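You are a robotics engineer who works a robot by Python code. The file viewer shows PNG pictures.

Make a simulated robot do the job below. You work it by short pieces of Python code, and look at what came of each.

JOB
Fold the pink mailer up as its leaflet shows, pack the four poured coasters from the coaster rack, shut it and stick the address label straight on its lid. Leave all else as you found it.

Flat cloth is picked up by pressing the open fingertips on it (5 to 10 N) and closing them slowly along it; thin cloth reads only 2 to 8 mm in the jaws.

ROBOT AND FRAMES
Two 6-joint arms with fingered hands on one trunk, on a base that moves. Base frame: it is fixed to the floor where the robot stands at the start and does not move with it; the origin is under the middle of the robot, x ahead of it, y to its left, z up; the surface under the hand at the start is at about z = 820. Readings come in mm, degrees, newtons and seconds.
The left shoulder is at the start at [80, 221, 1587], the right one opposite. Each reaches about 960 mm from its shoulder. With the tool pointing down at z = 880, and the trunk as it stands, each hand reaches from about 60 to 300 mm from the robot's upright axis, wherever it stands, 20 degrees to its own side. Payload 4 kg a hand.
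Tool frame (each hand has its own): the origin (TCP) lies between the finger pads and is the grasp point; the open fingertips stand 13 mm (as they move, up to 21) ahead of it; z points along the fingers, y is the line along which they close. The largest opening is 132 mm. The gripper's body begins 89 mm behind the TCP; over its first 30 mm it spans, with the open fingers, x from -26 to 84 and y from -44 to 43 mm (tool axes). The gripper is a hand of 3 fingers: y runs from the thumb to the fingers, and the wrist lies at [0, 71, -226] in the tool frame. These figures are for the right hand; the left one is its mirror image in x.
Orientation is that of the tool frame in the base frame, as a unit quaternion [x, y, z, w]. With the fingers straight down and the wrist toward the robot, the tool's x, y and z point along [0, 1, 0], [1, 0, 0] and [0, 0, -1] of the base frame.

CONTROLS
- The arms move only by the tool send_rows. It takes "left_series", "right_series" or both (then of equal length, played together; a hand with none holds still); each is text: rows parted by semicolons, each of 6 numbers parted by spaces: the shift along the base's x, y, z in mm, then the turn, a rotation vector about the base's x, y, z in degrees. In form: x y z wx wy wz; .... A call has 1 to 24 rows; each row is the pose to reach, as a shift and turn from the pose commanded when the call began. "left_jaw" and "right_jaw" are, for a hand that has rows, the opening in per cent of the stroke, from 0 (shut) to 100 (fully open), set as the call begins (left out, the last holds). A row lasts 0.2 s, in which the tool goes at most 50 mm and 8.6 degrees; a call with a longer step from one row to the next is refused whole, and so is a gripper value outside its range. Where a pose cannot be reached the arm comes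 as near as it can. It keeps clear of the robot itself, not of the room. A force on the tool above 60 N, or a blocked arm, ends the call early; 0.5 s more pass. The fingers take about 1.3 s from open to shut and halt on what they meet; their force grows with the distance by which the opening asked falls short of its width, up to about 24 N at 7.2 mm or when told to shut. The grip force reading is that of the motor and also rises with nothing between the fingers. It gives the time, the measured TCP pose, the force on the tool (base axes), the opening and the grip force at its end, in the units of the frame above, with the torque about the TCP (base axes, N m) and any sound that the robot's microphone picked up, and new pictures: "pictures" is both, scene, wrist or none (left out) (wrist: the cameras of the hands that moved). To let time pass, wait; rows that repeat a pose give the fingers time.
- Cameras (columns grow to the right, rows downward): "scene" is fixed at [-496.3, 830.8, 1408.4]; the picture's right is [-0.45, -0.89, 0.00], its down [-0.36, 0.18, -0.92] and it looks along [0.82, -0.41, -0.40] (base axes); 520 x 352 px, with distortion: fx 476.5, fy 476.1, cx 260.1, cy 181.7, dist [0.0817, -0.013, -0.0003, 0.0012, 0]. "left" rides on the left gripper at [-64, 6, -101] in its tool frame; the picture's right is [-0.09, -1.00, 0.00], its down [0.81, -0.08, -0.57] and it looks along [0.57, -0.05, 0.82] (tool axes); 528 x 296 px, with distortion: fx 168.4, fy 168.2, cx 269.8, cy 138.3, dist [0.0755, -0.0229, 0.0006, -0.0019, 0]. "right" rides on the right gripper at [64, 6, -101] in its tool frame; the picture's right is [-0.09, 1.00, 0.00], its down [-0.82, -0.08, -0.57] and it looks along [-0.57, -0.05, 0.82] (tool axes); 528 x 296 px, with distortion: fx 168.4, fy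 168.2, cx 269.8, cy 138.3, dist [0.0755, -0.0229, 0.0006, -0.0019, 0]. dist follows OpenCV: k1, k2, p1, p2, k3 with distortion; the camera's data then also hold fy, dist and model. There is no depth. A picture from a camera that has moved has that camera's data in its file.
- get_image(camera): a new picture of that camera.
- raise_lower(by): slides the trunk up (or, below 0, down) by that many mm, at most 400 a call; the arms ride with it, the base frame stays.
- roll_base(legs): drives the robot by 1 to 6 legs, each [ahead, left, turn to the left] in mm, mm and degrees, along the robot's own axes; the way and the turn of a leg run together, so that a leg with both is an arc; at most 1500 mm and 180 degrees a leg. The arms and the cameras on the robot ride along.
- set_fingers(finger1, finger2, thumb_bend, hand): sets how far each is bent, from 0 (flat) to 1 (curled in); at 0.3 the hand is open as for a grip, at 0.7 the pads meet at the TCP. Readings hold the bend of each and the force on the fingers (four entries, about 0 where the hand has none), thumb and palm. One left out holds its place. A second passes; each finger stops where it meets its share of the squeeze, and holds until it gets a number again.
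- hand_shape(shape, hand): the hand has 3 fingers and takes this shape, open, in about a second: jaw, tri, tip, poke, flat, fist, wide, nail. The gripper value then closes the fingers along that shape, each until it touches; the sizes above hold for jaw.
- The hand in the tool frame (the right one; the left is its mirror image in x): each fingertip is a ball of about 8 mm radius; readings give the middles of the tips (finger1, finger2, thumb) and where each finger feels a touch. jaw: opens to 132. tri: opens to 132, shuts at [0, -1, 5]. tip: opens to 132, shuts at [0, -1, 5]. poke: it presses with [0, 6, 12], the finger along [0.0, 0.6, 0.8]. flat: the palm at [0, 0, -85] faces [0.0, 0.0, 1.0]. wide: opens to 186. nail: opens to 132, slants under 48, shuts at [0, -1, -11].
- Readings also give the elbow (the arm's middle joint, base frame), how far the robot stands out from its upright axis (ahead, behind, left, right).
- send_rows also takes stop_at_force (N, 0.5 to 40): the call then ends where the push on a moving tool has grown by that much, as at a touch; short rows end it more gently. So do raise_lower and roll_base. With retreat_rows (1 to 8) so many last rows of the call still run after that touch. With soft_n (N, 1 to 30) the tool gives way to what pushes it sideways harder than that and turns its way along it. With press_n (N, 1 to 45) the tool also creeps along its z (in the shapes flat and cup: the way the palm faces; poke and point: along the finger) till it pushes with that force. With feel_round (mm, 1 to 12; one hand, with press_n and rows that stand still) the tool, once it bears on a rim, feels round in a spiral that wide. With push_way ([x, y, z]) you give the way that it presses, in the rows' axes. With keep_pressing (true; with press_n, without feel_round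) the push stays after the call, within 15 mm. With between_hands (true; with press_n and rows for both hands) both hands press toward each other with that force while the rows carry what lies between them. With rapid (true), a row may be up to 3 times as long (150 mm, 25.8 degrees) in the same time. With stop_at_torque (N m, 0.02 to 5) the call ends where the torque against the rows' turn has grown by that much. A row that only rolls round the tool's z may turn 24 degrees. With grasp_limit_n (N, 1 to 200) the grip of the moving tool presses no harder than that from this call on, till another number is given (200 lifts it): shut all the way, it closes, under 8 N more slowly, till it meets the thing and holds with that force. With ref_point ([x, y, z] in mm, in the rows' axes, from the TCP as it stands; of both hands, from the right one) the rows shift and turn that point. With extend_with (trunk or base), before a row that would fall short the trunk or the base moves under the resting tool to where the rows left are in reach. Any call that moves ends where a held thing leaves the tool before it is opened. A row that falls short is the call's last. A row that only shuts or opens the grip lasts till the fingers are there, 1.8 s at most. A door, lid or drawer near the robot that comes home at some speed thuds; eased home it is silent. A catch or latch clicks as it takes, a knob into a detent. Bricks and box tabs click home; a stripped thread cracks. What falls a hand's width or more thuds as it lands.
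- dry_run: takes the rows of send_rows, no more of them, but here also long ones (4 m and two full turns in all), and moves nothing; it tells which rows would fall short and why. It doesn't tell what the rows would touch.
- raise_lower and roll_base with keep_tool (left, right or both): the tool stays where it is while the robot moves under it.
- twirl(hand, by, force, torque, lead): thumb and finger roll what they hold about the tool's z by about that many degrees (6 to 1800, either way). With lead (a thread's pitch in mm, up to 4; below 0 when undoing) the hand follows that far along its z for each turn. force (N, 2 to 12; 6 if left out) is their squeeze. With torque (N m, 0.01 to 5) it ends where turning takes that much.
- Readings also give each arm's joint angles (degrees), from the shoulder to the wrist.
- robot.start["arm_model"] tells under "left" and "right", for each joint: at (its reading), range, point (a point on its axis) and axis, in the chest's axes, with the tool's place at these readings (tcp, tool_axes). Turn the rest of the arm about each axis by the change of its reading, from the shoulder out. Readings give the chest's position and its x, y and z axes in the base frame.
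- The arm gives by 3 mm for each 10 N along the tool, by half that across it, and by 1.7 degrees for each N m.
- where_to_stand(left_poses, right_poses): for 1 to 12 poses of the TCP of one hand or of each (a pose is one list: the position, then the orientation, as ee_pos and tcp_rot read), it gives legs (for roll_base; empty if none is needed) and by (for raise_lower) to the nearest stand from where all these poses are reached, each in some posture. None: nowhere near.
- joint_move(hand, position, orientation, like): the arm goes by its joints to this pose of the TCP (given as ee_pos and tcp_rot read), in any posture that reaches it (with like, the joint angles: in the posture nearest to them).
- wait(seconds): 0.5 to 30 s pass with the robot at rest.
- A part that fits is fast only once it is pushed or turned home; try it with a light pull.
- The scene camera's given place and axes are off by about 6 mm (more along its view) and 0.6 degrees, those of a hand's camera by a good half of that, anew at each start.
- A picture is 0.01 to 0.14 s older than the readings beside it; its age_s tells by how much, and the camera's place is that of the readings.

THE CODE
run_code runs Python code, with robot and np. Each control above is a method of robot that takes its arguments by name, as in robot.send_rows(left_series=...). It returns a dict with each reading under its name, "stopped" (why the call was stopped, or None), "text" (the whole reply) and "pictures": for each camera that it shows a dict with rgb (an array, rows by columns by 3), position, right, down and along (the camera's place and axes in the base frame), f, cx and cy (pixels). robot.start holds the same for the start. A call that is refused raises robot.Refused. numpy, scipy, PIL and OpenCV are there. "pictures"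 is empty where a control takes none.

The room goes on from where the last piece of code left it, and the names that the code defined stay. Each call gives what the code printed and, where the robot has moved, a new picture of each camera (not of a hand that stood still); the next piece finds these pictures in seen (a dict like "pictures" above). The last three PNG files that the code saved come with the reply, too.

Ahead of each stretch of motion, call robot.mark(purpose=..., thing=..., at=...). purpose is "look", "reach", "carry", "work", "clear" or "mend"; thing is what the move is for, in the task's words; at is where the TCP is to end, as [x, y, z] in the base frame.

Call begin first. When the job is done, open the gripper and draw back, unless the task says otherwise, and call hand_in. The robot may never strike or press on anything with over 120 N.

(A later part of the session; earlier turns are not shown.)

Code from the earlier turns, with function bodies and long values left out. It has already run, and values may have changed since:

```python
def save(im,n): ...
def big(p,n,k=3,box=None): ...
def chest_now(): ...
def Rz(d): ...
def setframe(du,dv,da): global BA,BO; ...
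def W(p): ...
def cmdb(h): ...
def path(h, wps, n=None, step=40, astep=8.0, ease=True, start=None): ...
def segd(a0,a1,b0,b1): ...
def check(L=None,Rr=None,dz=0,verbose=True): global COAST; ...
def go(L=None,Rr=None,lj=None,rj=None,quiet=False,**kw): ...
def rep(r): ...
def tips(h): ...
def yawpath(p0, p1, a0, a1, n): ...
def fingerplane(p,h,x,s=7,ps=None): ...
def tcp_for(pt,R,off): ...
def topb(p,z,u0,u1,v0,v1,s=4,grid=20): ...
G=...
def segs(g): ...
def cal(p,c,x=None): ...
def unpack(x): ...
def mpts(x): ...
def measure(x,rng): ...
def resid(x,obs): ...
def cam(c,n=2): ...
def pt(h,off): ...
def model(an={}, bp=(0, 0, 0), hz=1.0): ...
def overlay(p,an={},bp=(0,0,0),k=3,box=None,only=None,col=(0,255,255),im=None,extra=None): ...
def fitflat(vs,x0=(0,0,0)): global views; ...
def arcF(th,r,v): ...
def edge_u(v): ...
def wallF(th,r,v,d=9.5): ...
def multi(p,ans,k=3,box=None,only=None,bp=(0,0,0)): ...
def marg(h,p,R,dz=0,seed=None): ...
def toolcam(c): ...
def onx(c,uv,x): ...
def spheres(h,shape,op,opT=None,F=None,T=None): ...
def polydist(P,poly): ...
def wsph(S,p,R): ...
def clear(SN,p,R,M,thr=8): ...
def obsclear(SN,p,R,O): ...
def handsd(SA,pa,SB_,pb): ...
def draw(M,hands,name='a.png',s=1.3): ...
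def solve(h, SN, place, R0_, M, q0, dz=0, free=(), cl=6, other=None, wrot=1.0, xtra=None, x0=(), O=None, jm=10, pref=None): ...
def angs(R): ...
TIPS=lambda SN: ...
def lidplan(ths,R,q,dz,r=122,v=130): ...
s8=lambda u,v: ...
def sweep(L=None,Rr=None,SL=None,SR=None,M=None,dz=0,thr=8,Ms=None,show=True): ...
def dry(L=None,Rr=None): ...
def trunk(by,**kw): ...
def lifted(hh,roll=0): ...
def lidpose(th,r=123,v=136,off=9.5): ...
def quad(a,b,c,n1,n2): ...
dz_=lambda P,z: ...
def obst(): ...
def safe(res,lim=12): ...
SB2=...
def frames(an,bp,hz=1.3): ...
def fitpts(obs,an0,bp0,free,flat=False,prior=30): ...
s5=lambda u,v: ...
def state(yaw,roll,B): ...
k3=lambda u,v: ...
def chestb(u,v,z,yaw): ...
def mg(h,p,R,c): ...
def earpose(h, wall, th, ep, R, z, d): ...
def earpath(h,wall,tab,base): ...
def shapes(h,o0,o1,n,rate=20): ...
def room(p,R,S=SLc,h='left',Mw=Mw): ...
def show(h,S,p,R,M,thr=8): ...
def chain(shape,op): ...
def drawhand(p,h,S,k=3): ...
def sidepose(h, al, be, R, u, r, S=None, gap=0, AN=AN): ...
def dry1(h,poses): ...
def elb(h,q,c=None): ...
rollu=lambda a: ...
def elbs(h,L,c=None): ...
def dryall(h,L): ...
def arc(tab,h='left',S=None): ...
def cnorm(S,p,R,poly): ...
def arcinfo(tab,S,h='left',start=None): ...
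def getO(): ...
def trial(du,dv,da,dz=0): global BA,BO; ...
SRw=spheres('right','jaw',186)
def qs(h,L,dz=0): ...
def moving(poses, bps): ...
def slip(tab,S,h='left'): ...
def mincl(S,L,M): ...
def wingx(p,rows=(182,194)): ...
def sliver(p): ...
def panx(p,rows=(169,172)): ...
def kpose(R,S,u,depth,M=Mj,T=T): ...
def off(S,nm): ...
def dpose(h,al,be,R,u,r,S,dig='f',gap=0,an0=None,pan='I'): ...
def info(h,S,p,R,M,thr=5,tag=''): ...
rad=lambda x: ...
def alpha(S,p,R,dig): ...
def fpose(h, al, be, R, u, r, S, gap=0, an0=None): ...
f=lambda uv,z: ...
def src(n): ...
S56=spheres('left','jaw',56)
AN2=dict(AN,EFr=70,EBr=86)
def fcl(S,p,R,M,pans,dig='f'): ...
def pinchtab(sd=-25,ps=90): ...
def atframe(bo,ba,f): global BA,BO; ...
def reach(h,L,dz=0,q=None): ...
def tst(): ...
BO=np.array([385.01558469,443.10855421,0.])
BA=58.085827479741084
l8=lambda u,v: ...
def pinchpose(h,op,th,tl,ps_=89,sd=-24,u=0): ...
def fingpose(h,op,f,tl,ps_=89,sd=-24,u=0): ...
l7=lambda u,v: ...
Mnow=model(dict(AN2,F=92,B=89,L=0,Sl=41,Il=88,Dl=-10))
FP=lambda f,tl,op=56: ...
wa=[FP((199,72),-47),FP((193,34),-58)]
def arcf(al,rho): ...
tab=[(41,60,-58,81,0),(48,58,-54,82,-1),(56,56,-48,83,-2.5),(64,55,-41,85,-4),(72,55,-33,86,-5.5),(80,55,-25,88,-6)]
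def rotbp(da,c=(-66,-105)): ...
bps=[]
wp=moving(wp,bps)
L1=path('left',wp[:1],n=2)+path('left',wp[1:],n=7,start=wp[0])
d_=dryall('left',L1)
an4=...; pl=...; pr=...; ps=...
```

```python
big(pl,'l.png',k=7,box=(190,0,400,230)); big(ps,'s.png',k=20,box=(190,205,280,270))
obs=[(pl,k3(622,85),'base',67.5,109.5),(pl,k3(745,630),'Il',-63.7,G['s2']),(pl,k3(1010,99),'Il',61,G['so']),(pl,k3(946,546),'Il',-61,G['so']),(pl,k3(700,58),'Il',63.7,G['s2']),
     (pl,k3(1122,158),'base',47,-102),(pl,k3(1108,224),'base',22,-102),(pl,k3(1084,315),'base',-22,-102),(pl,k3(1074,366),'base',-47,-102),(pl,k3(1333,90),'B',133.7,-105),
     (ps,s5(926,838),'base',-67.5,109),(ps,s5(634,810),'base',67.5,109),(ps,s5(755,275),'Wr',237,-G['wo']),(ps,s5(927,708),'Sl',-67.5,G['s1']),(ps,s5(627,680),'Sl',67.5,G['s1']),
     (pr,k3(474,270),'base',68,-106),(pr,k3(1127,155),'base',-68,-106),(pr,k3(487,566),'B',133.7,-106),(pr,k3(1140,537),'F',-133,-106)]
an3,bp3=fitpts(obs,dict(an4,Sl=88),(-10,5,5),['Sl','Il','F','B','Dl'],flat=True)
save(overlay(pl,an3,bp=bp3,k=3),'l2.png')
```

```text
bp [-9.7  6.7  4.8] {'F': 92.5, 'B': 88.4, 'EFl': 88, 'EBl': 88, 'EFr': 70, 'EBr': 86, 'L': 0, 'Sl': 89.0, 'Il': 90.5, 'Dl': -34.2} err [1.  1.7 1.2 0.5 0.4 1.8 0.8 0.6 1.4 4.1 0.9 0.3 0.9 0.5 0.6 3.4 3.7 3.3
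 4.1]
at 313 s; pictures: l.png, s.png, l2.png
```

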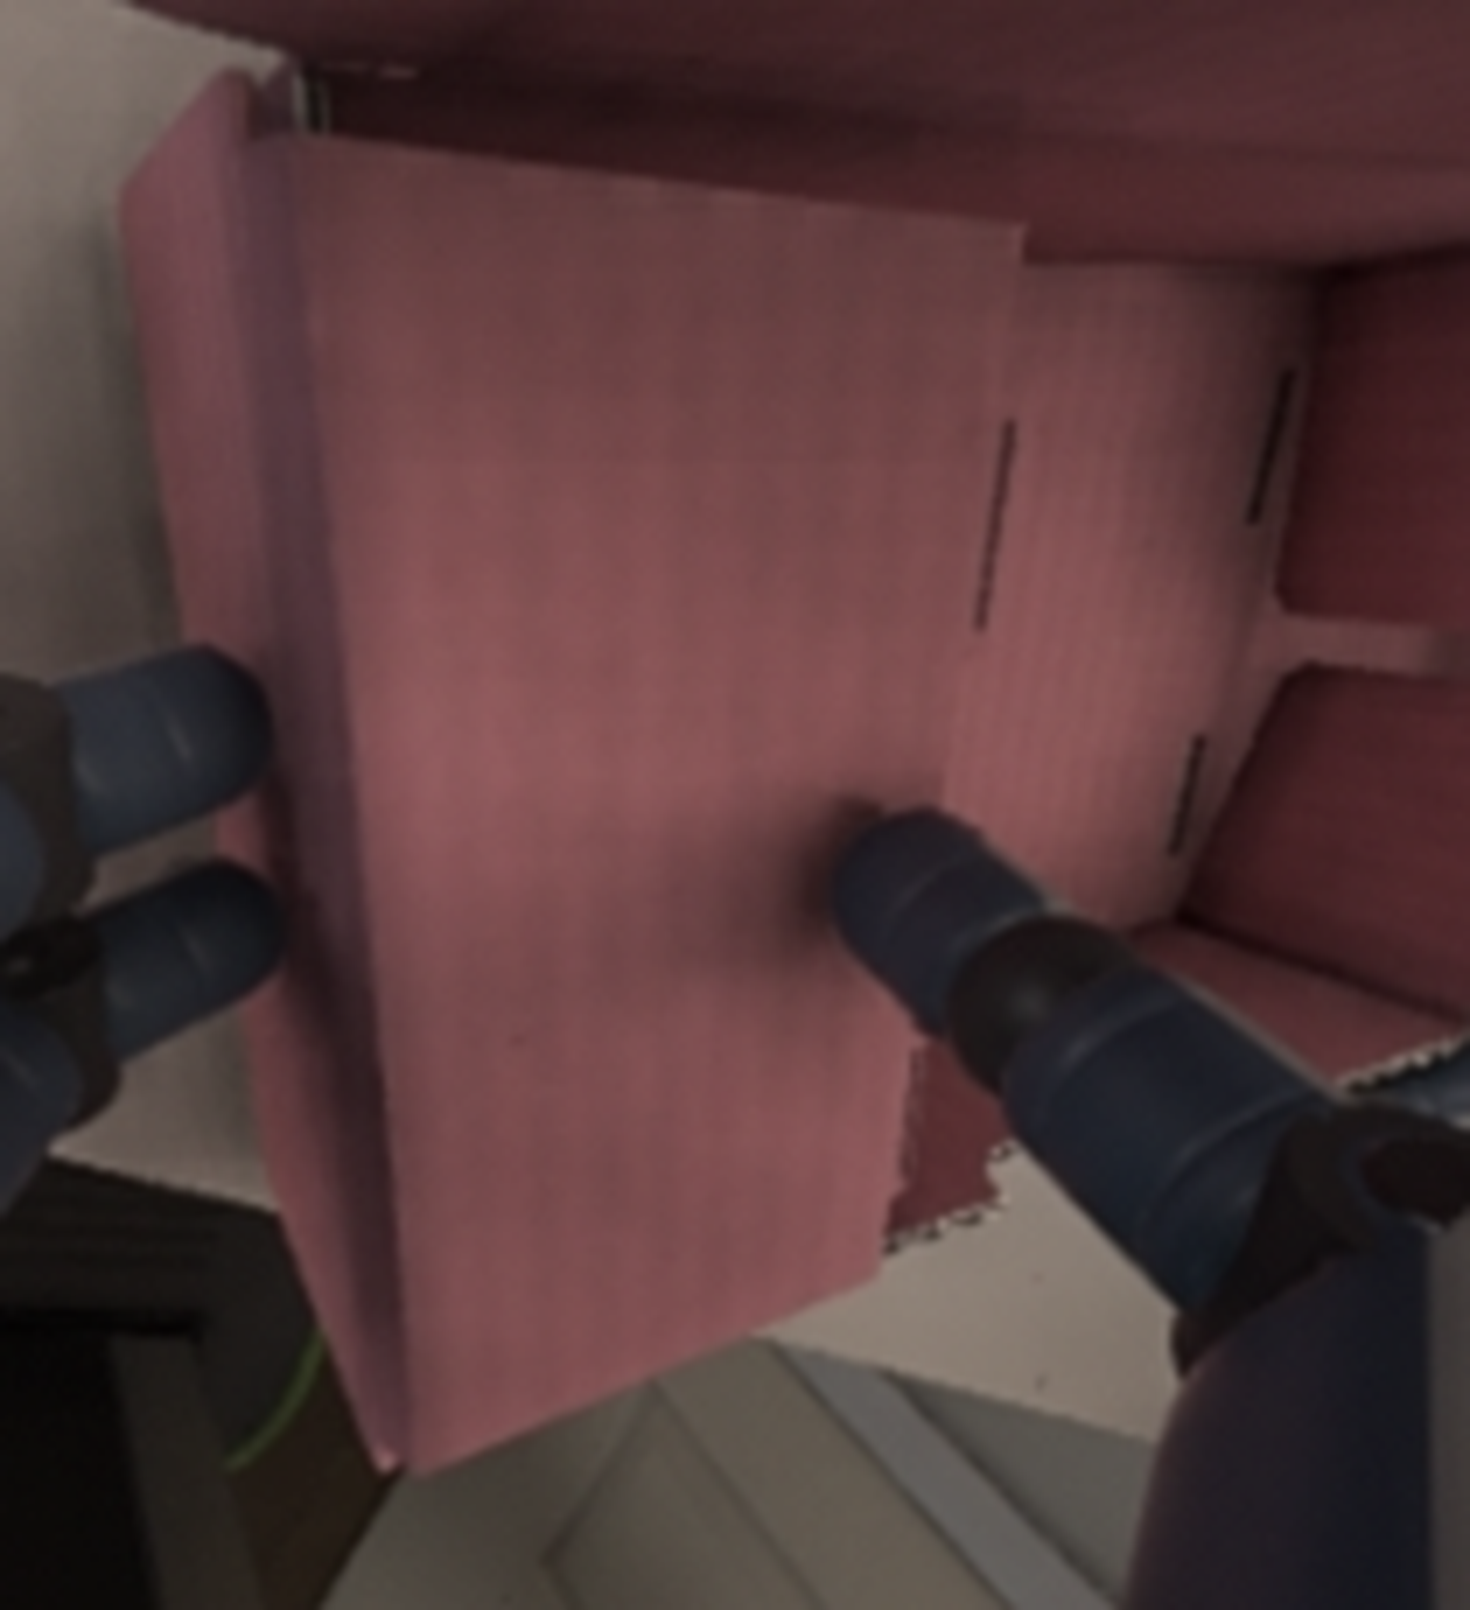

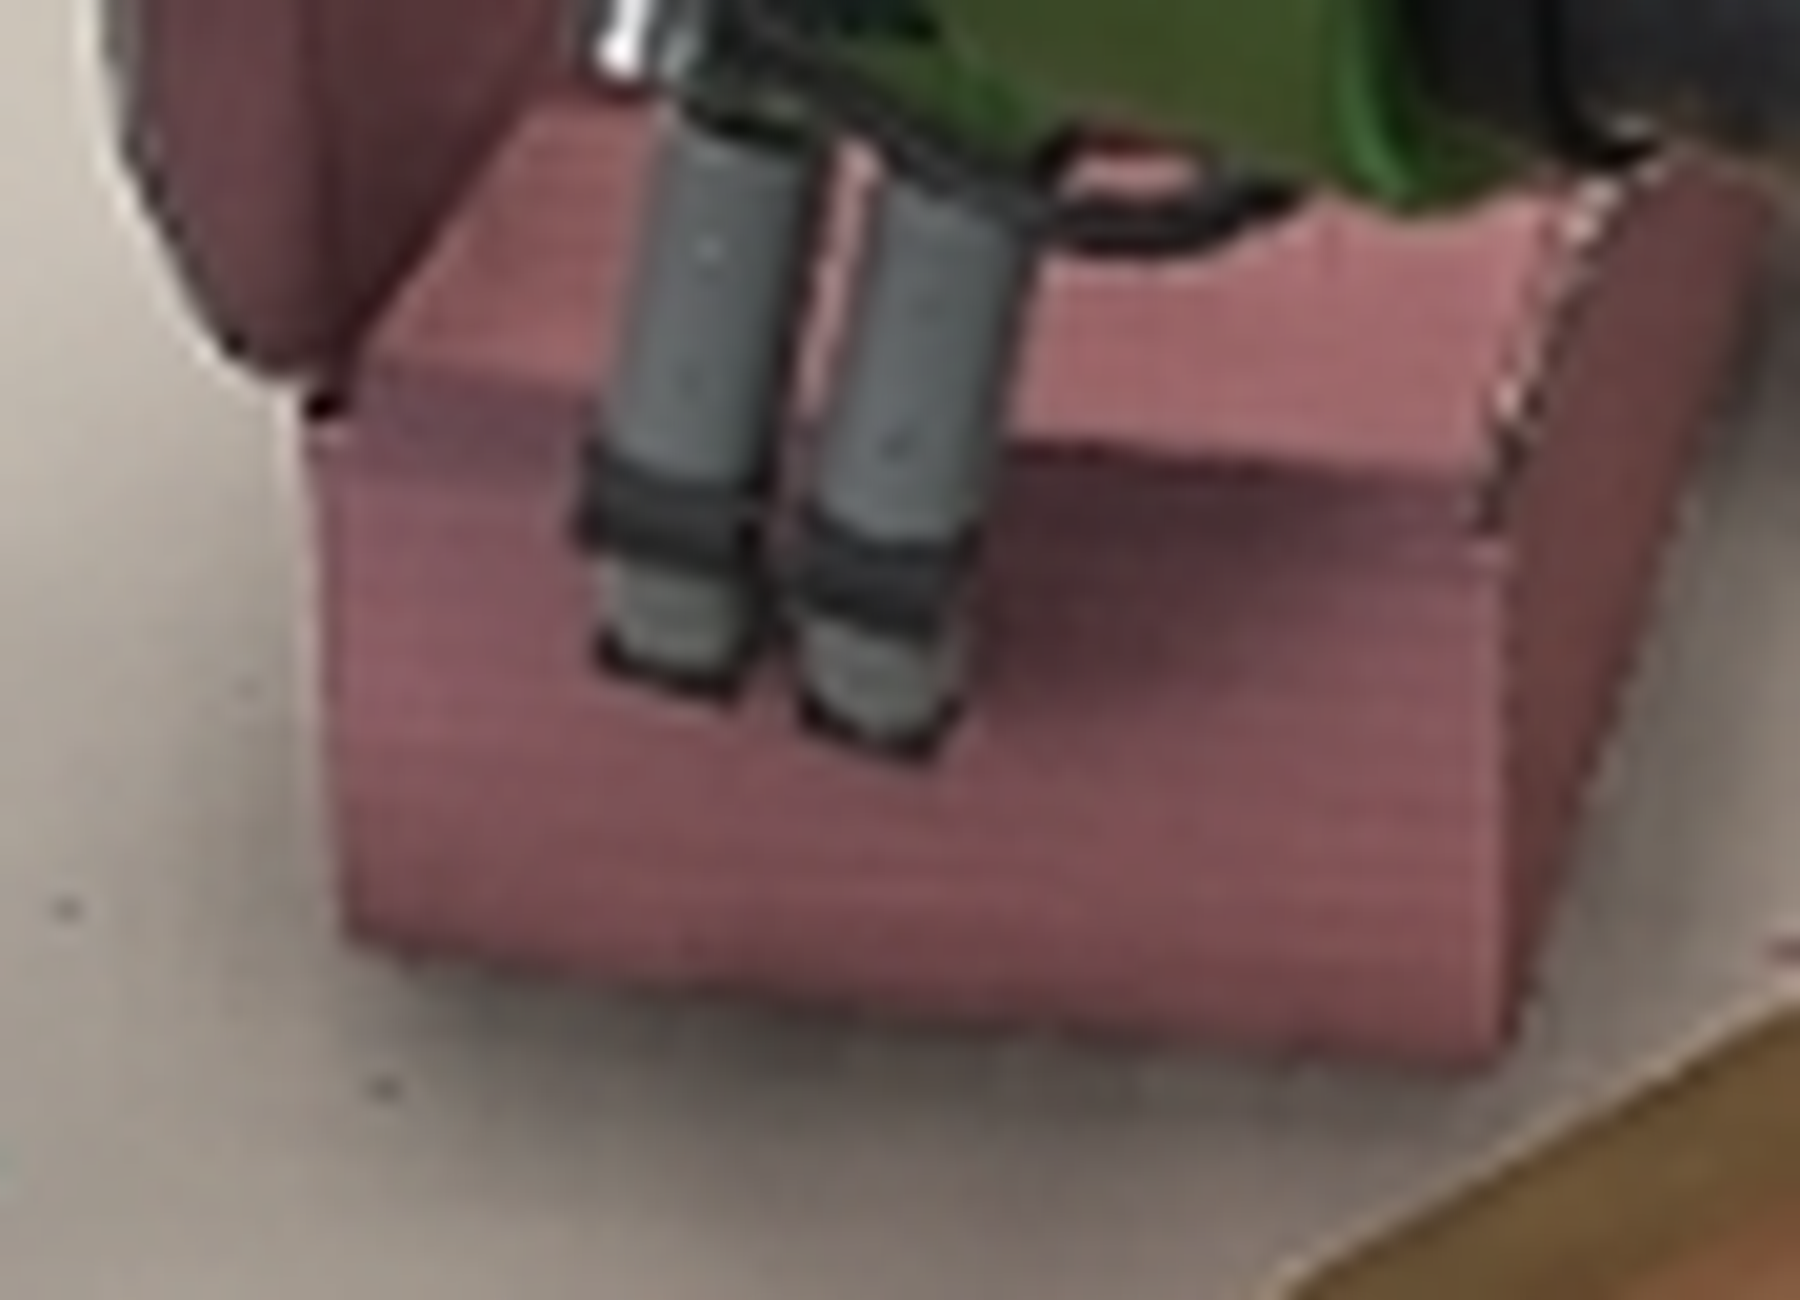

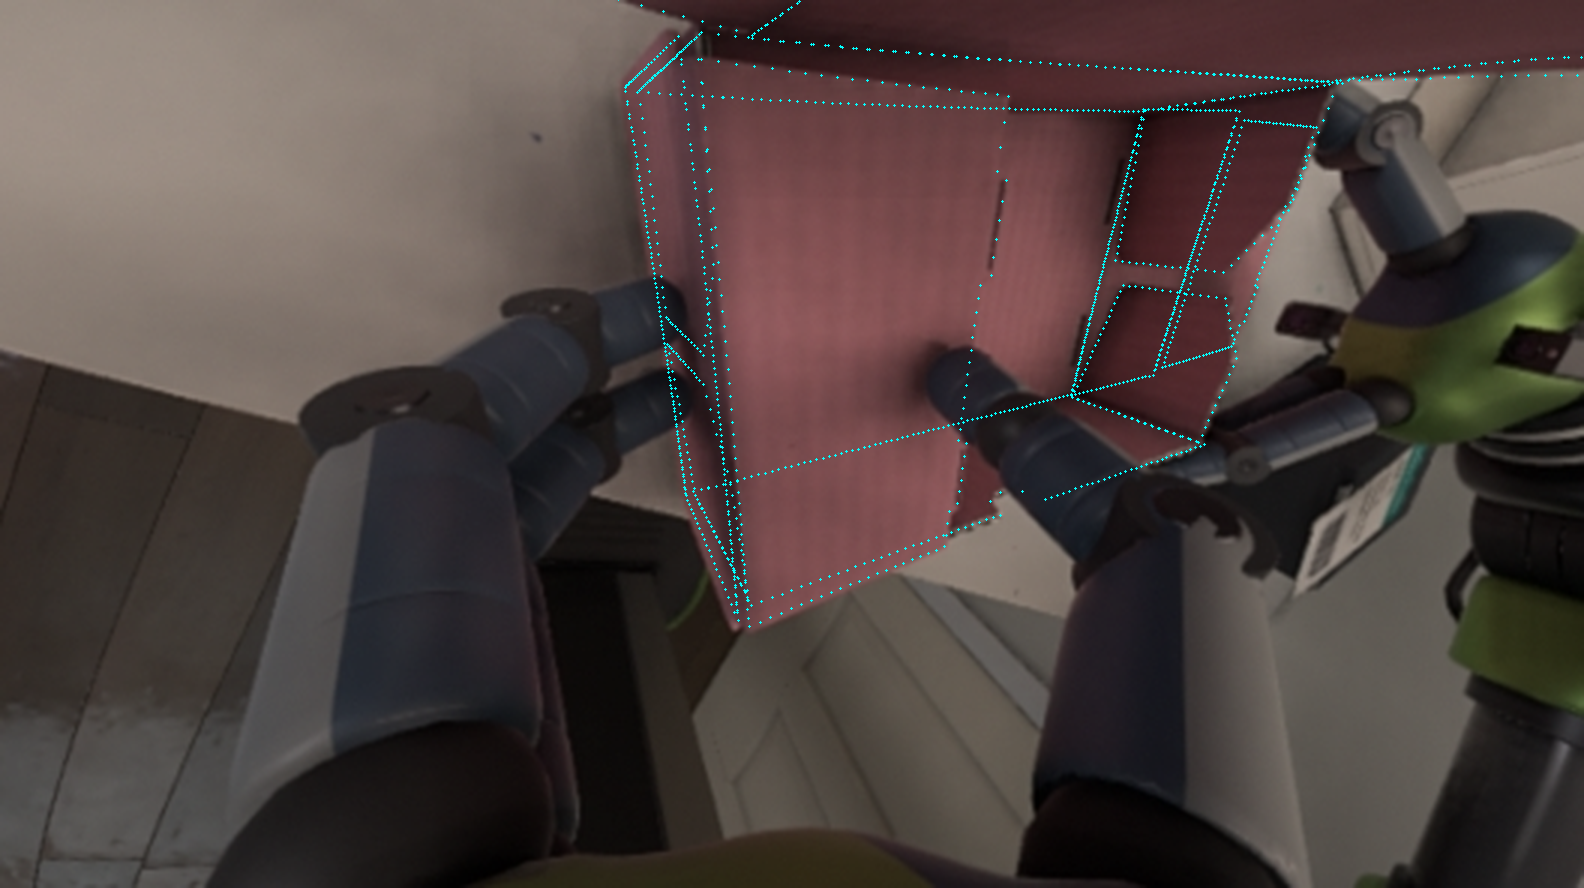

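```python
setframe(-9.7,6.7,4.8); O=getO(); ch=chest_now(); print(cmdb('left')[0],angs(cmdb('left')[1]),np.round(tips('left'),1).tolist())
steps=[(56,(46.5,67),-13,85,-16),(51,(49.5,52),-4,87,-20),(45,(55.5,40),3,88,-20),(37,(64.5,30),7,88,-20),(27,(75,23),10,88,-20),(17,(85.5,20),11,88,-20)]
PS=[pinchpose('left',op,th,tl,ps_=ps_,sd=sd,u=5) for op,th,tl,ps_,sd in steps]
for (p,R,S),be in zip(PS,(107,122,137,150,162,173)): info('left',S,p,R,model(dict(AN2,F=91,B=87,L=0,Sl=90,Il=be,Dl=-15)),thr=4); 
print(min(clear(S,p,R,{k:v for k,v in model(dict(AN2,B=87)).items() if k in('L','Wl')},60).get(('cam','L'),60) for p,R,S in PS),dryall('left',[x[:2] for x in PS]))
robot.mark(purpose='work',thing='pink mailer left inner wall',at=W(PS[-1][0]).tolist())
done=0
for (p,R,S),st in list(zip(PS,steps))[:3]:
    r=go(path('left',[(p,R)],n=2),lj=(st[0]/1.32 if st[0]!=56 else None)); print(np.round(tips('left'),1).tolist()); done+=1
    if r['stopped'] or r['left_finger forces'][4]>4.5: break
print(done)
ps=cam('scene'); pl=cam('left'); pr=cam('right'); an4=dict(AN2,F=91,B=87,L=0,Sl=90,Il=137,Dl=-15)
save(overlay(pl,an4,k=3),'l.png'); save(overlay(ps,an4,k=5,box=SB2),'s.png')
```

```text
[ 5.11746244 89.68890741 73.47890491] [83, -25, -12] [[21.1, 119.2, 57.2], [-3.2, 119.3, 52.8], [2.8, 53.8, 87.0]]
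 [7, 82, 63] [85, -13, -16] {'th': [5, 47, 67], 'f1': [23, 116, 53], 'f2': [0, 116, 47]} {'f23-EFl': 3.9, 'f2tip-EFl': 0.6, 'f1tip-EBl': -0.3, 'f2tip-EBl': 2.5, 'f13-EBl': 3.1, 'f1tip-Sl': -1.7, 'f23-Sl': 2.3, 'f2tip-Sl': -1.2, 'f13-Sl': 1.7, 'thtip-Il': 0.4} {}
 [5, 83, 53] [87, -4, -20] {'th': [5, 49, 52], 'f1': [20, 116, 50], 'f2': [-2, 116, 42]} {'f23-EFl': 2.4, 'f2tip-EFl': 0.0, 'f1tip-EBl': -0.4, 'f2tip-EBl': 3.9, 'f13-EBl': 2.2, 'f1tip-Sl': -1.7, 'f23-Sl': 1.5, 'f2tip-Sl': -1.1, 'f13-Sl': 0.9, 'thtip-Il': 0.7} {}
 [5, 86, 45] [88, 3, -20] {'th': [5, 56, 40], 'f1': [19, 116, 46], 'f2': [-4, 117, 38]} {'f23-EFl': 2.5, 'f2tip-EFl': 0.4, 'f1tip-EBl': -0.5, 'f13-EBl': 1.5, 'f1tip-Sl': -1.8, 'f23-Sl': 1.6, 'f2tip-Sl': -0.5, 'f13-Sl': 0.3, 'thtip-Il': 2.6} {}
 [5, 90, 37] [88, 7, -20] {'th': [5, 64, 30], 'f1': [18, 116, 40], 'f2': [-4, 118, 31]} {'f23-EFl': 3.5, 'f2tip-EFl': 1.4, 'f1tip-EBl': 0.0, 'f13-EBl': 2.0, 'f1tip-Sl': -1.3, 'f23-Sl': 2.5, 'f2tip-Sl': 0.5, 'f13-Sl': 0.8, 'thtip-Il': 2.1} {}
 [4, 96, 30] [88, 10, -20] {'th': [5, 75, 23], 'f1': [18, 116, 34], 'f2': [-4, 119, 25]} {'f2tip-EFl': 1.9, 'f1tip-EBl': 0.1, 'f13-EBl': 2.2, 'f1tip-Sl': -1.2, 'f23-Sl': 3.2, 'f2tip-Sl': 1.0, 'f13-Sl': 1.0, 'thtip-Il': 1.2} {}
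 [4, 101, 27] [88, 11, -20] {'th': [5, 86, 20], 'f1': [18, 117, 29], 'f2': [-5, 119, 21]} {'f2tip-EFl': 2.6, 'f1tip-EBl': 0.6, 'f13-EBl': 3.0, 'f1tip-Sl': -0.7, 'f2tip-Sl': 1.7, 'f13-Sl': 1.8, 'thtip-Il': 0.5} {}
14.1 every row is in reach
t 314.5 stopped: None chest z 1453.0
  left box [ 7.9 81.9 63.4] err [ 0.9 -0.5  0.8] 0.1 F [-0.4  2.3  1.3] open 57.0 ff [1.9, 0.6, 0.0, 0.1, 0.4, 0.1]
  right box [ -2.8 -88.2  37.5] err [-0.2 -2.8  0. ] 0.4 F [ 0.5 -2.3 -0.3] open 151.5 ff [0.0, 0.5, 0.0, 0.0, 2.6, 0.0]
     left_touch: [[-12.3, 30.0, 6.5], [11.2, 29.7, 6.5], [1.7, -32.6, 11.4]]
     right_touch: [-, [-9.2, 61.3, -38.0], [-1.6, -73.5, -6.0]]
     left joints allow a turn about the tool's z of: [80.0, -50.0]
     stops so far: 1, the hardest at 64 N
[[24.2, 115.6, 53.7], [0.8, 117.1, 47.1], [6.8, 45.4, 67.3]]
t 315.6 stopped: None chest z 1453.1
  left box [ 7.4 83.6 54.9] err [2.  0.4 1.5] 0.4 F [-0.5  3.9  4.1] open 44.6 ff [2.5, 1.5, 0.0, 0.0, 0.8, 0.1]
  right box [ -3.2 -88.3  37.6] err [-0.7 -2.9  0.1] 0.4 F [-0.2 -2.9 -0.1] open 150.8 ff [0.1, 1.4, 0.0, 0.0, 2.8, 0.0]
     left_touch: [[-11.8, 25.1, 5.4], [11.0, 25.0, 6.1], [2.2, -23.7, 8.4]]
     right_touch: [-, [-10.2, 60.9, -39.7], [-1.9, -72.2, -7.1]]
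     left joints allow a turn about the tool's z of: [90.0, -40.0]
     stops so far: 1, the hardest at 64 N
[[22.1, 114.1, 51.9], [-0.5, 114.2, 44.0], [6.7, 54.3, 53.8]]
t 316.6 stopped: None chest z 1453.1
  left box [ 2.5 85.  46.5] err [-2.2 -0.8  1.2] 0.4 F [-0.3  2.2  3.1] open 43.0 ff [1.4, 1.1, 0.1, 0.1, 0.9, 0.1]
  right box [ -3.3 -88.1  37.7] err [-0.7 -2.7  0.2] 0.3 F [ 0.7 -2.5  0.8] open 147.3 ff [0.0, 1.9, 0.0, 0.1, 2.0, 0.1]
     left_touch: [[-12.1, 23.0, 4.9], [10.4, 23.1, 5.3], [1.6, -22.4, 8.4]]
     right_touch: [-, [-8.9, 61.3, -38.2], [-1.9, -74.7, -7.0]]
     left joints allow a turn about the tool's z of: [80.0, -30.0]
     stops so far: 1, the hardest at 64 N
[[17.0, 115.4, 47.3], [-5.1, 115.8, 38.7], [2.7, 57.7, 42.6]]
3
at 317 s; pictures: scene, left, l.png, s.png
```

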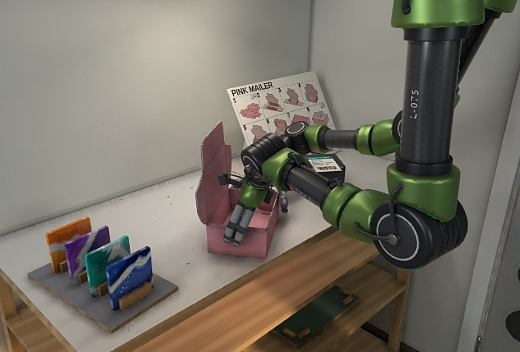

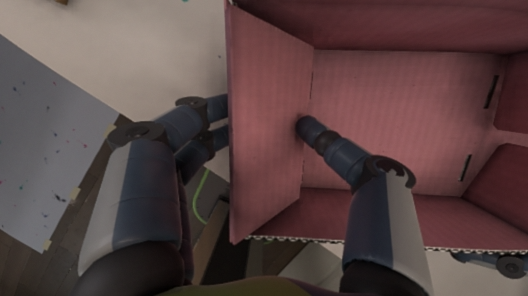

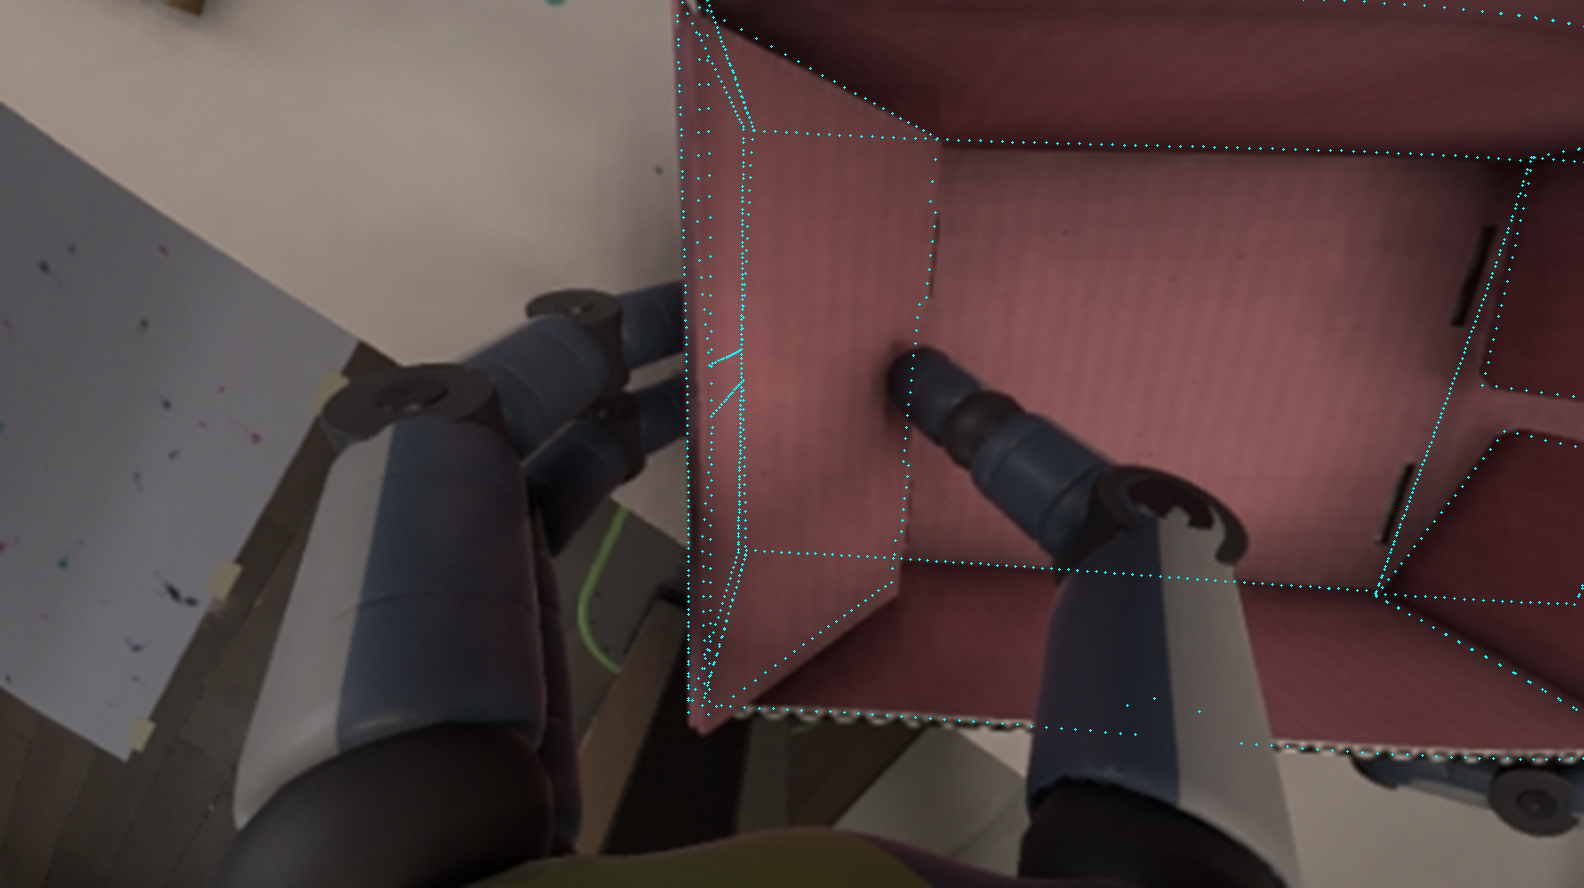

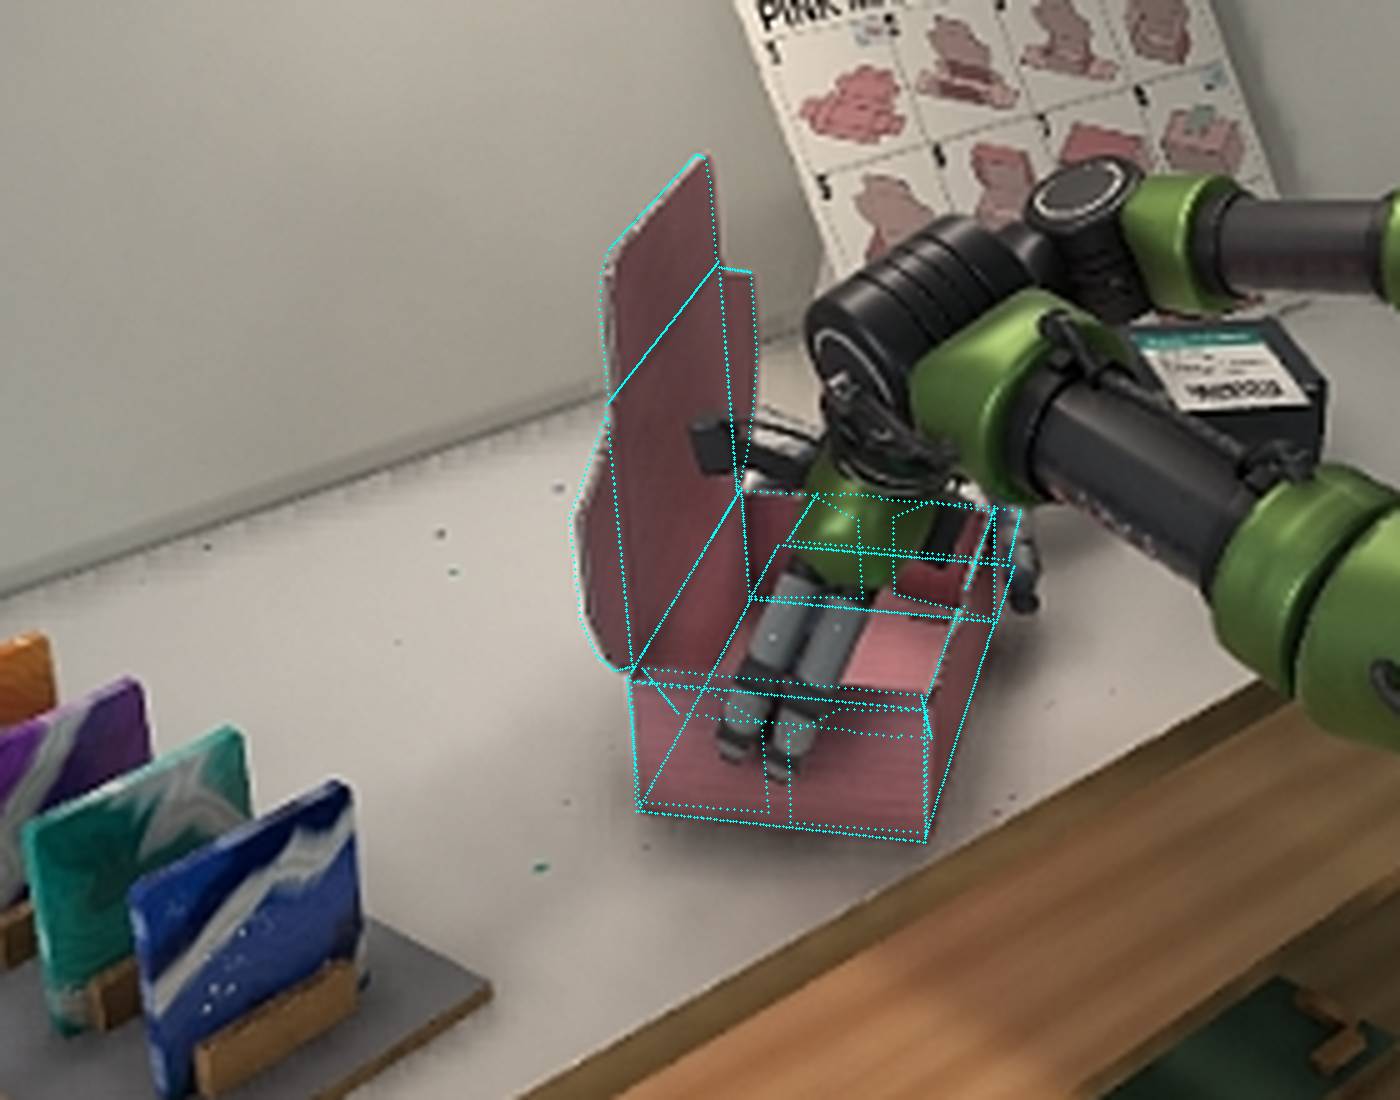

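```python
for (p,R,S),st in list(zip(PS,steps))[3:]:
    r=go(path('left',[(p,R)],n=2),lj=st[0]/1.32); print(np.round(tips('left'),1).tolist()); done+=1
    if r['stopped'] or r['left_finger forces'][4]>6: break
print(done)
ps=cam('scene'); pl=cam('left'); pr=cam('right'); an4=dict(AN2,F=91,B=87,L=0,Sl=90,Il=172,Dl=-15)
save(overlay(pl,an4,k=3),'l.png'); big(pl,'l2.png',k=6,box=(190,0,400,280)); save(overlay(ps,an4,k=5,box=SB2),'s.png')
```

```text
t 317.7 stopped: None chest z 1453.1
  left box [ 3.6 90.8 38.2] err [-1.   0.5  1.2] 0.3 F [-0.6  2.2  2.9] open 32.2 ff [1.9, 1.0, 0.0, 0.0, 1.0, 0.0]
  right box [ -3.1 -87.8  37.5] err [-0.5 -2.4  0. ] 0.2 F [ 0.1 -2.2  0.3] open 152.4 ff [0.0, 1.6, 0.1, 0.0, 2.7, 0.0]
     left_touch: [[-11.9, 18.3, 3.9], [10.9, 17.7, 4.2], [2.1, -13.7, 6.5]]
     right_touch: [-, [-9.5, 60.7, -40.0], [-1.9, -72.9, -7.5]]
     left joints allow a turn about the tool's z of: [80.0, -30.0]
     stops so far: 1, the hardest at 64 N
[[17.1, 115.3, 40.9], [-5.1, 116.3, 32.9], [3.6, 70.4, 32.6]]
t 318.8 stopped: None chest z 1453.1
  left box [ 4.6 95.2 33.4] err [ 0.3 -0.4  3. ] 0.3 F [0.6 3.8 3.8] open 25.5 ff [3.5, 2.2, 0.1, 0.0, 1.8, 0.1]
  right box [ -3.3 -88.2  37.8] err [-0.7 -2.8  0.3] 0.3 F [ 0.5 -1.5  0.5] open 146.9 ff [0.0, 1.6, 0.0, 0.0, 2.7, 0.0]
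     left_touch: [[-12.4, 13.9, 3.0], [11.0, 12.7, 2.1], [0.7, -9.3, 5.1]]
     right_touch: [-, [-9.6, 61.4, -39.6], [-1.9, -73.1, -6.1]]
     left joints allow a turn about the tool's z of: [80.0, -30.0]
     stops so far: 1, the hardest at 64 N
[[18.2, 114.6, 36.3], [-5.1, 115.9, 28.9], [4.7, 79.7, 29.1]]
t 319.9 stopped: None chest z 1451.7
  left box [ 4.3 98.6 28.6] err [ 0.2 -2.4  1.8] 0.5 F [-0.2 -0.3  5.4] open 21.1 ff [3.6, 2.0, 0.0, 0.1, 6.4, 0.0]
  right box [ -3.3 -88.1  37.5] err [-0.7 -2.7  0. ] 0.2 F [ 0.6 -1.2  0.2] open 153.1 ff [0.0, 2.5, 0.1, 0.0, 2.4, 0.1]
     left_touch: [[-12.5, 11.5, 3.3], [11.4, 9.4, 3.3], [1.7, -9.0, 4.4]]
     right_touch: [-, [-9.6, 61.2, -39.2], [-1.7, -73.0, -7.1]]
     left joints allow a turn about the tool's z of: [80.0, -30.0]
     stops so far: 1, the hardest at 64 N
[[17.3, 114.8, 32.5], [-5.0, 114.9, 24.4], [4.5, 85.6, 24.0]]
6
at 320 s; pictures: scene, right, left, l.png, l2.png, s.png
```

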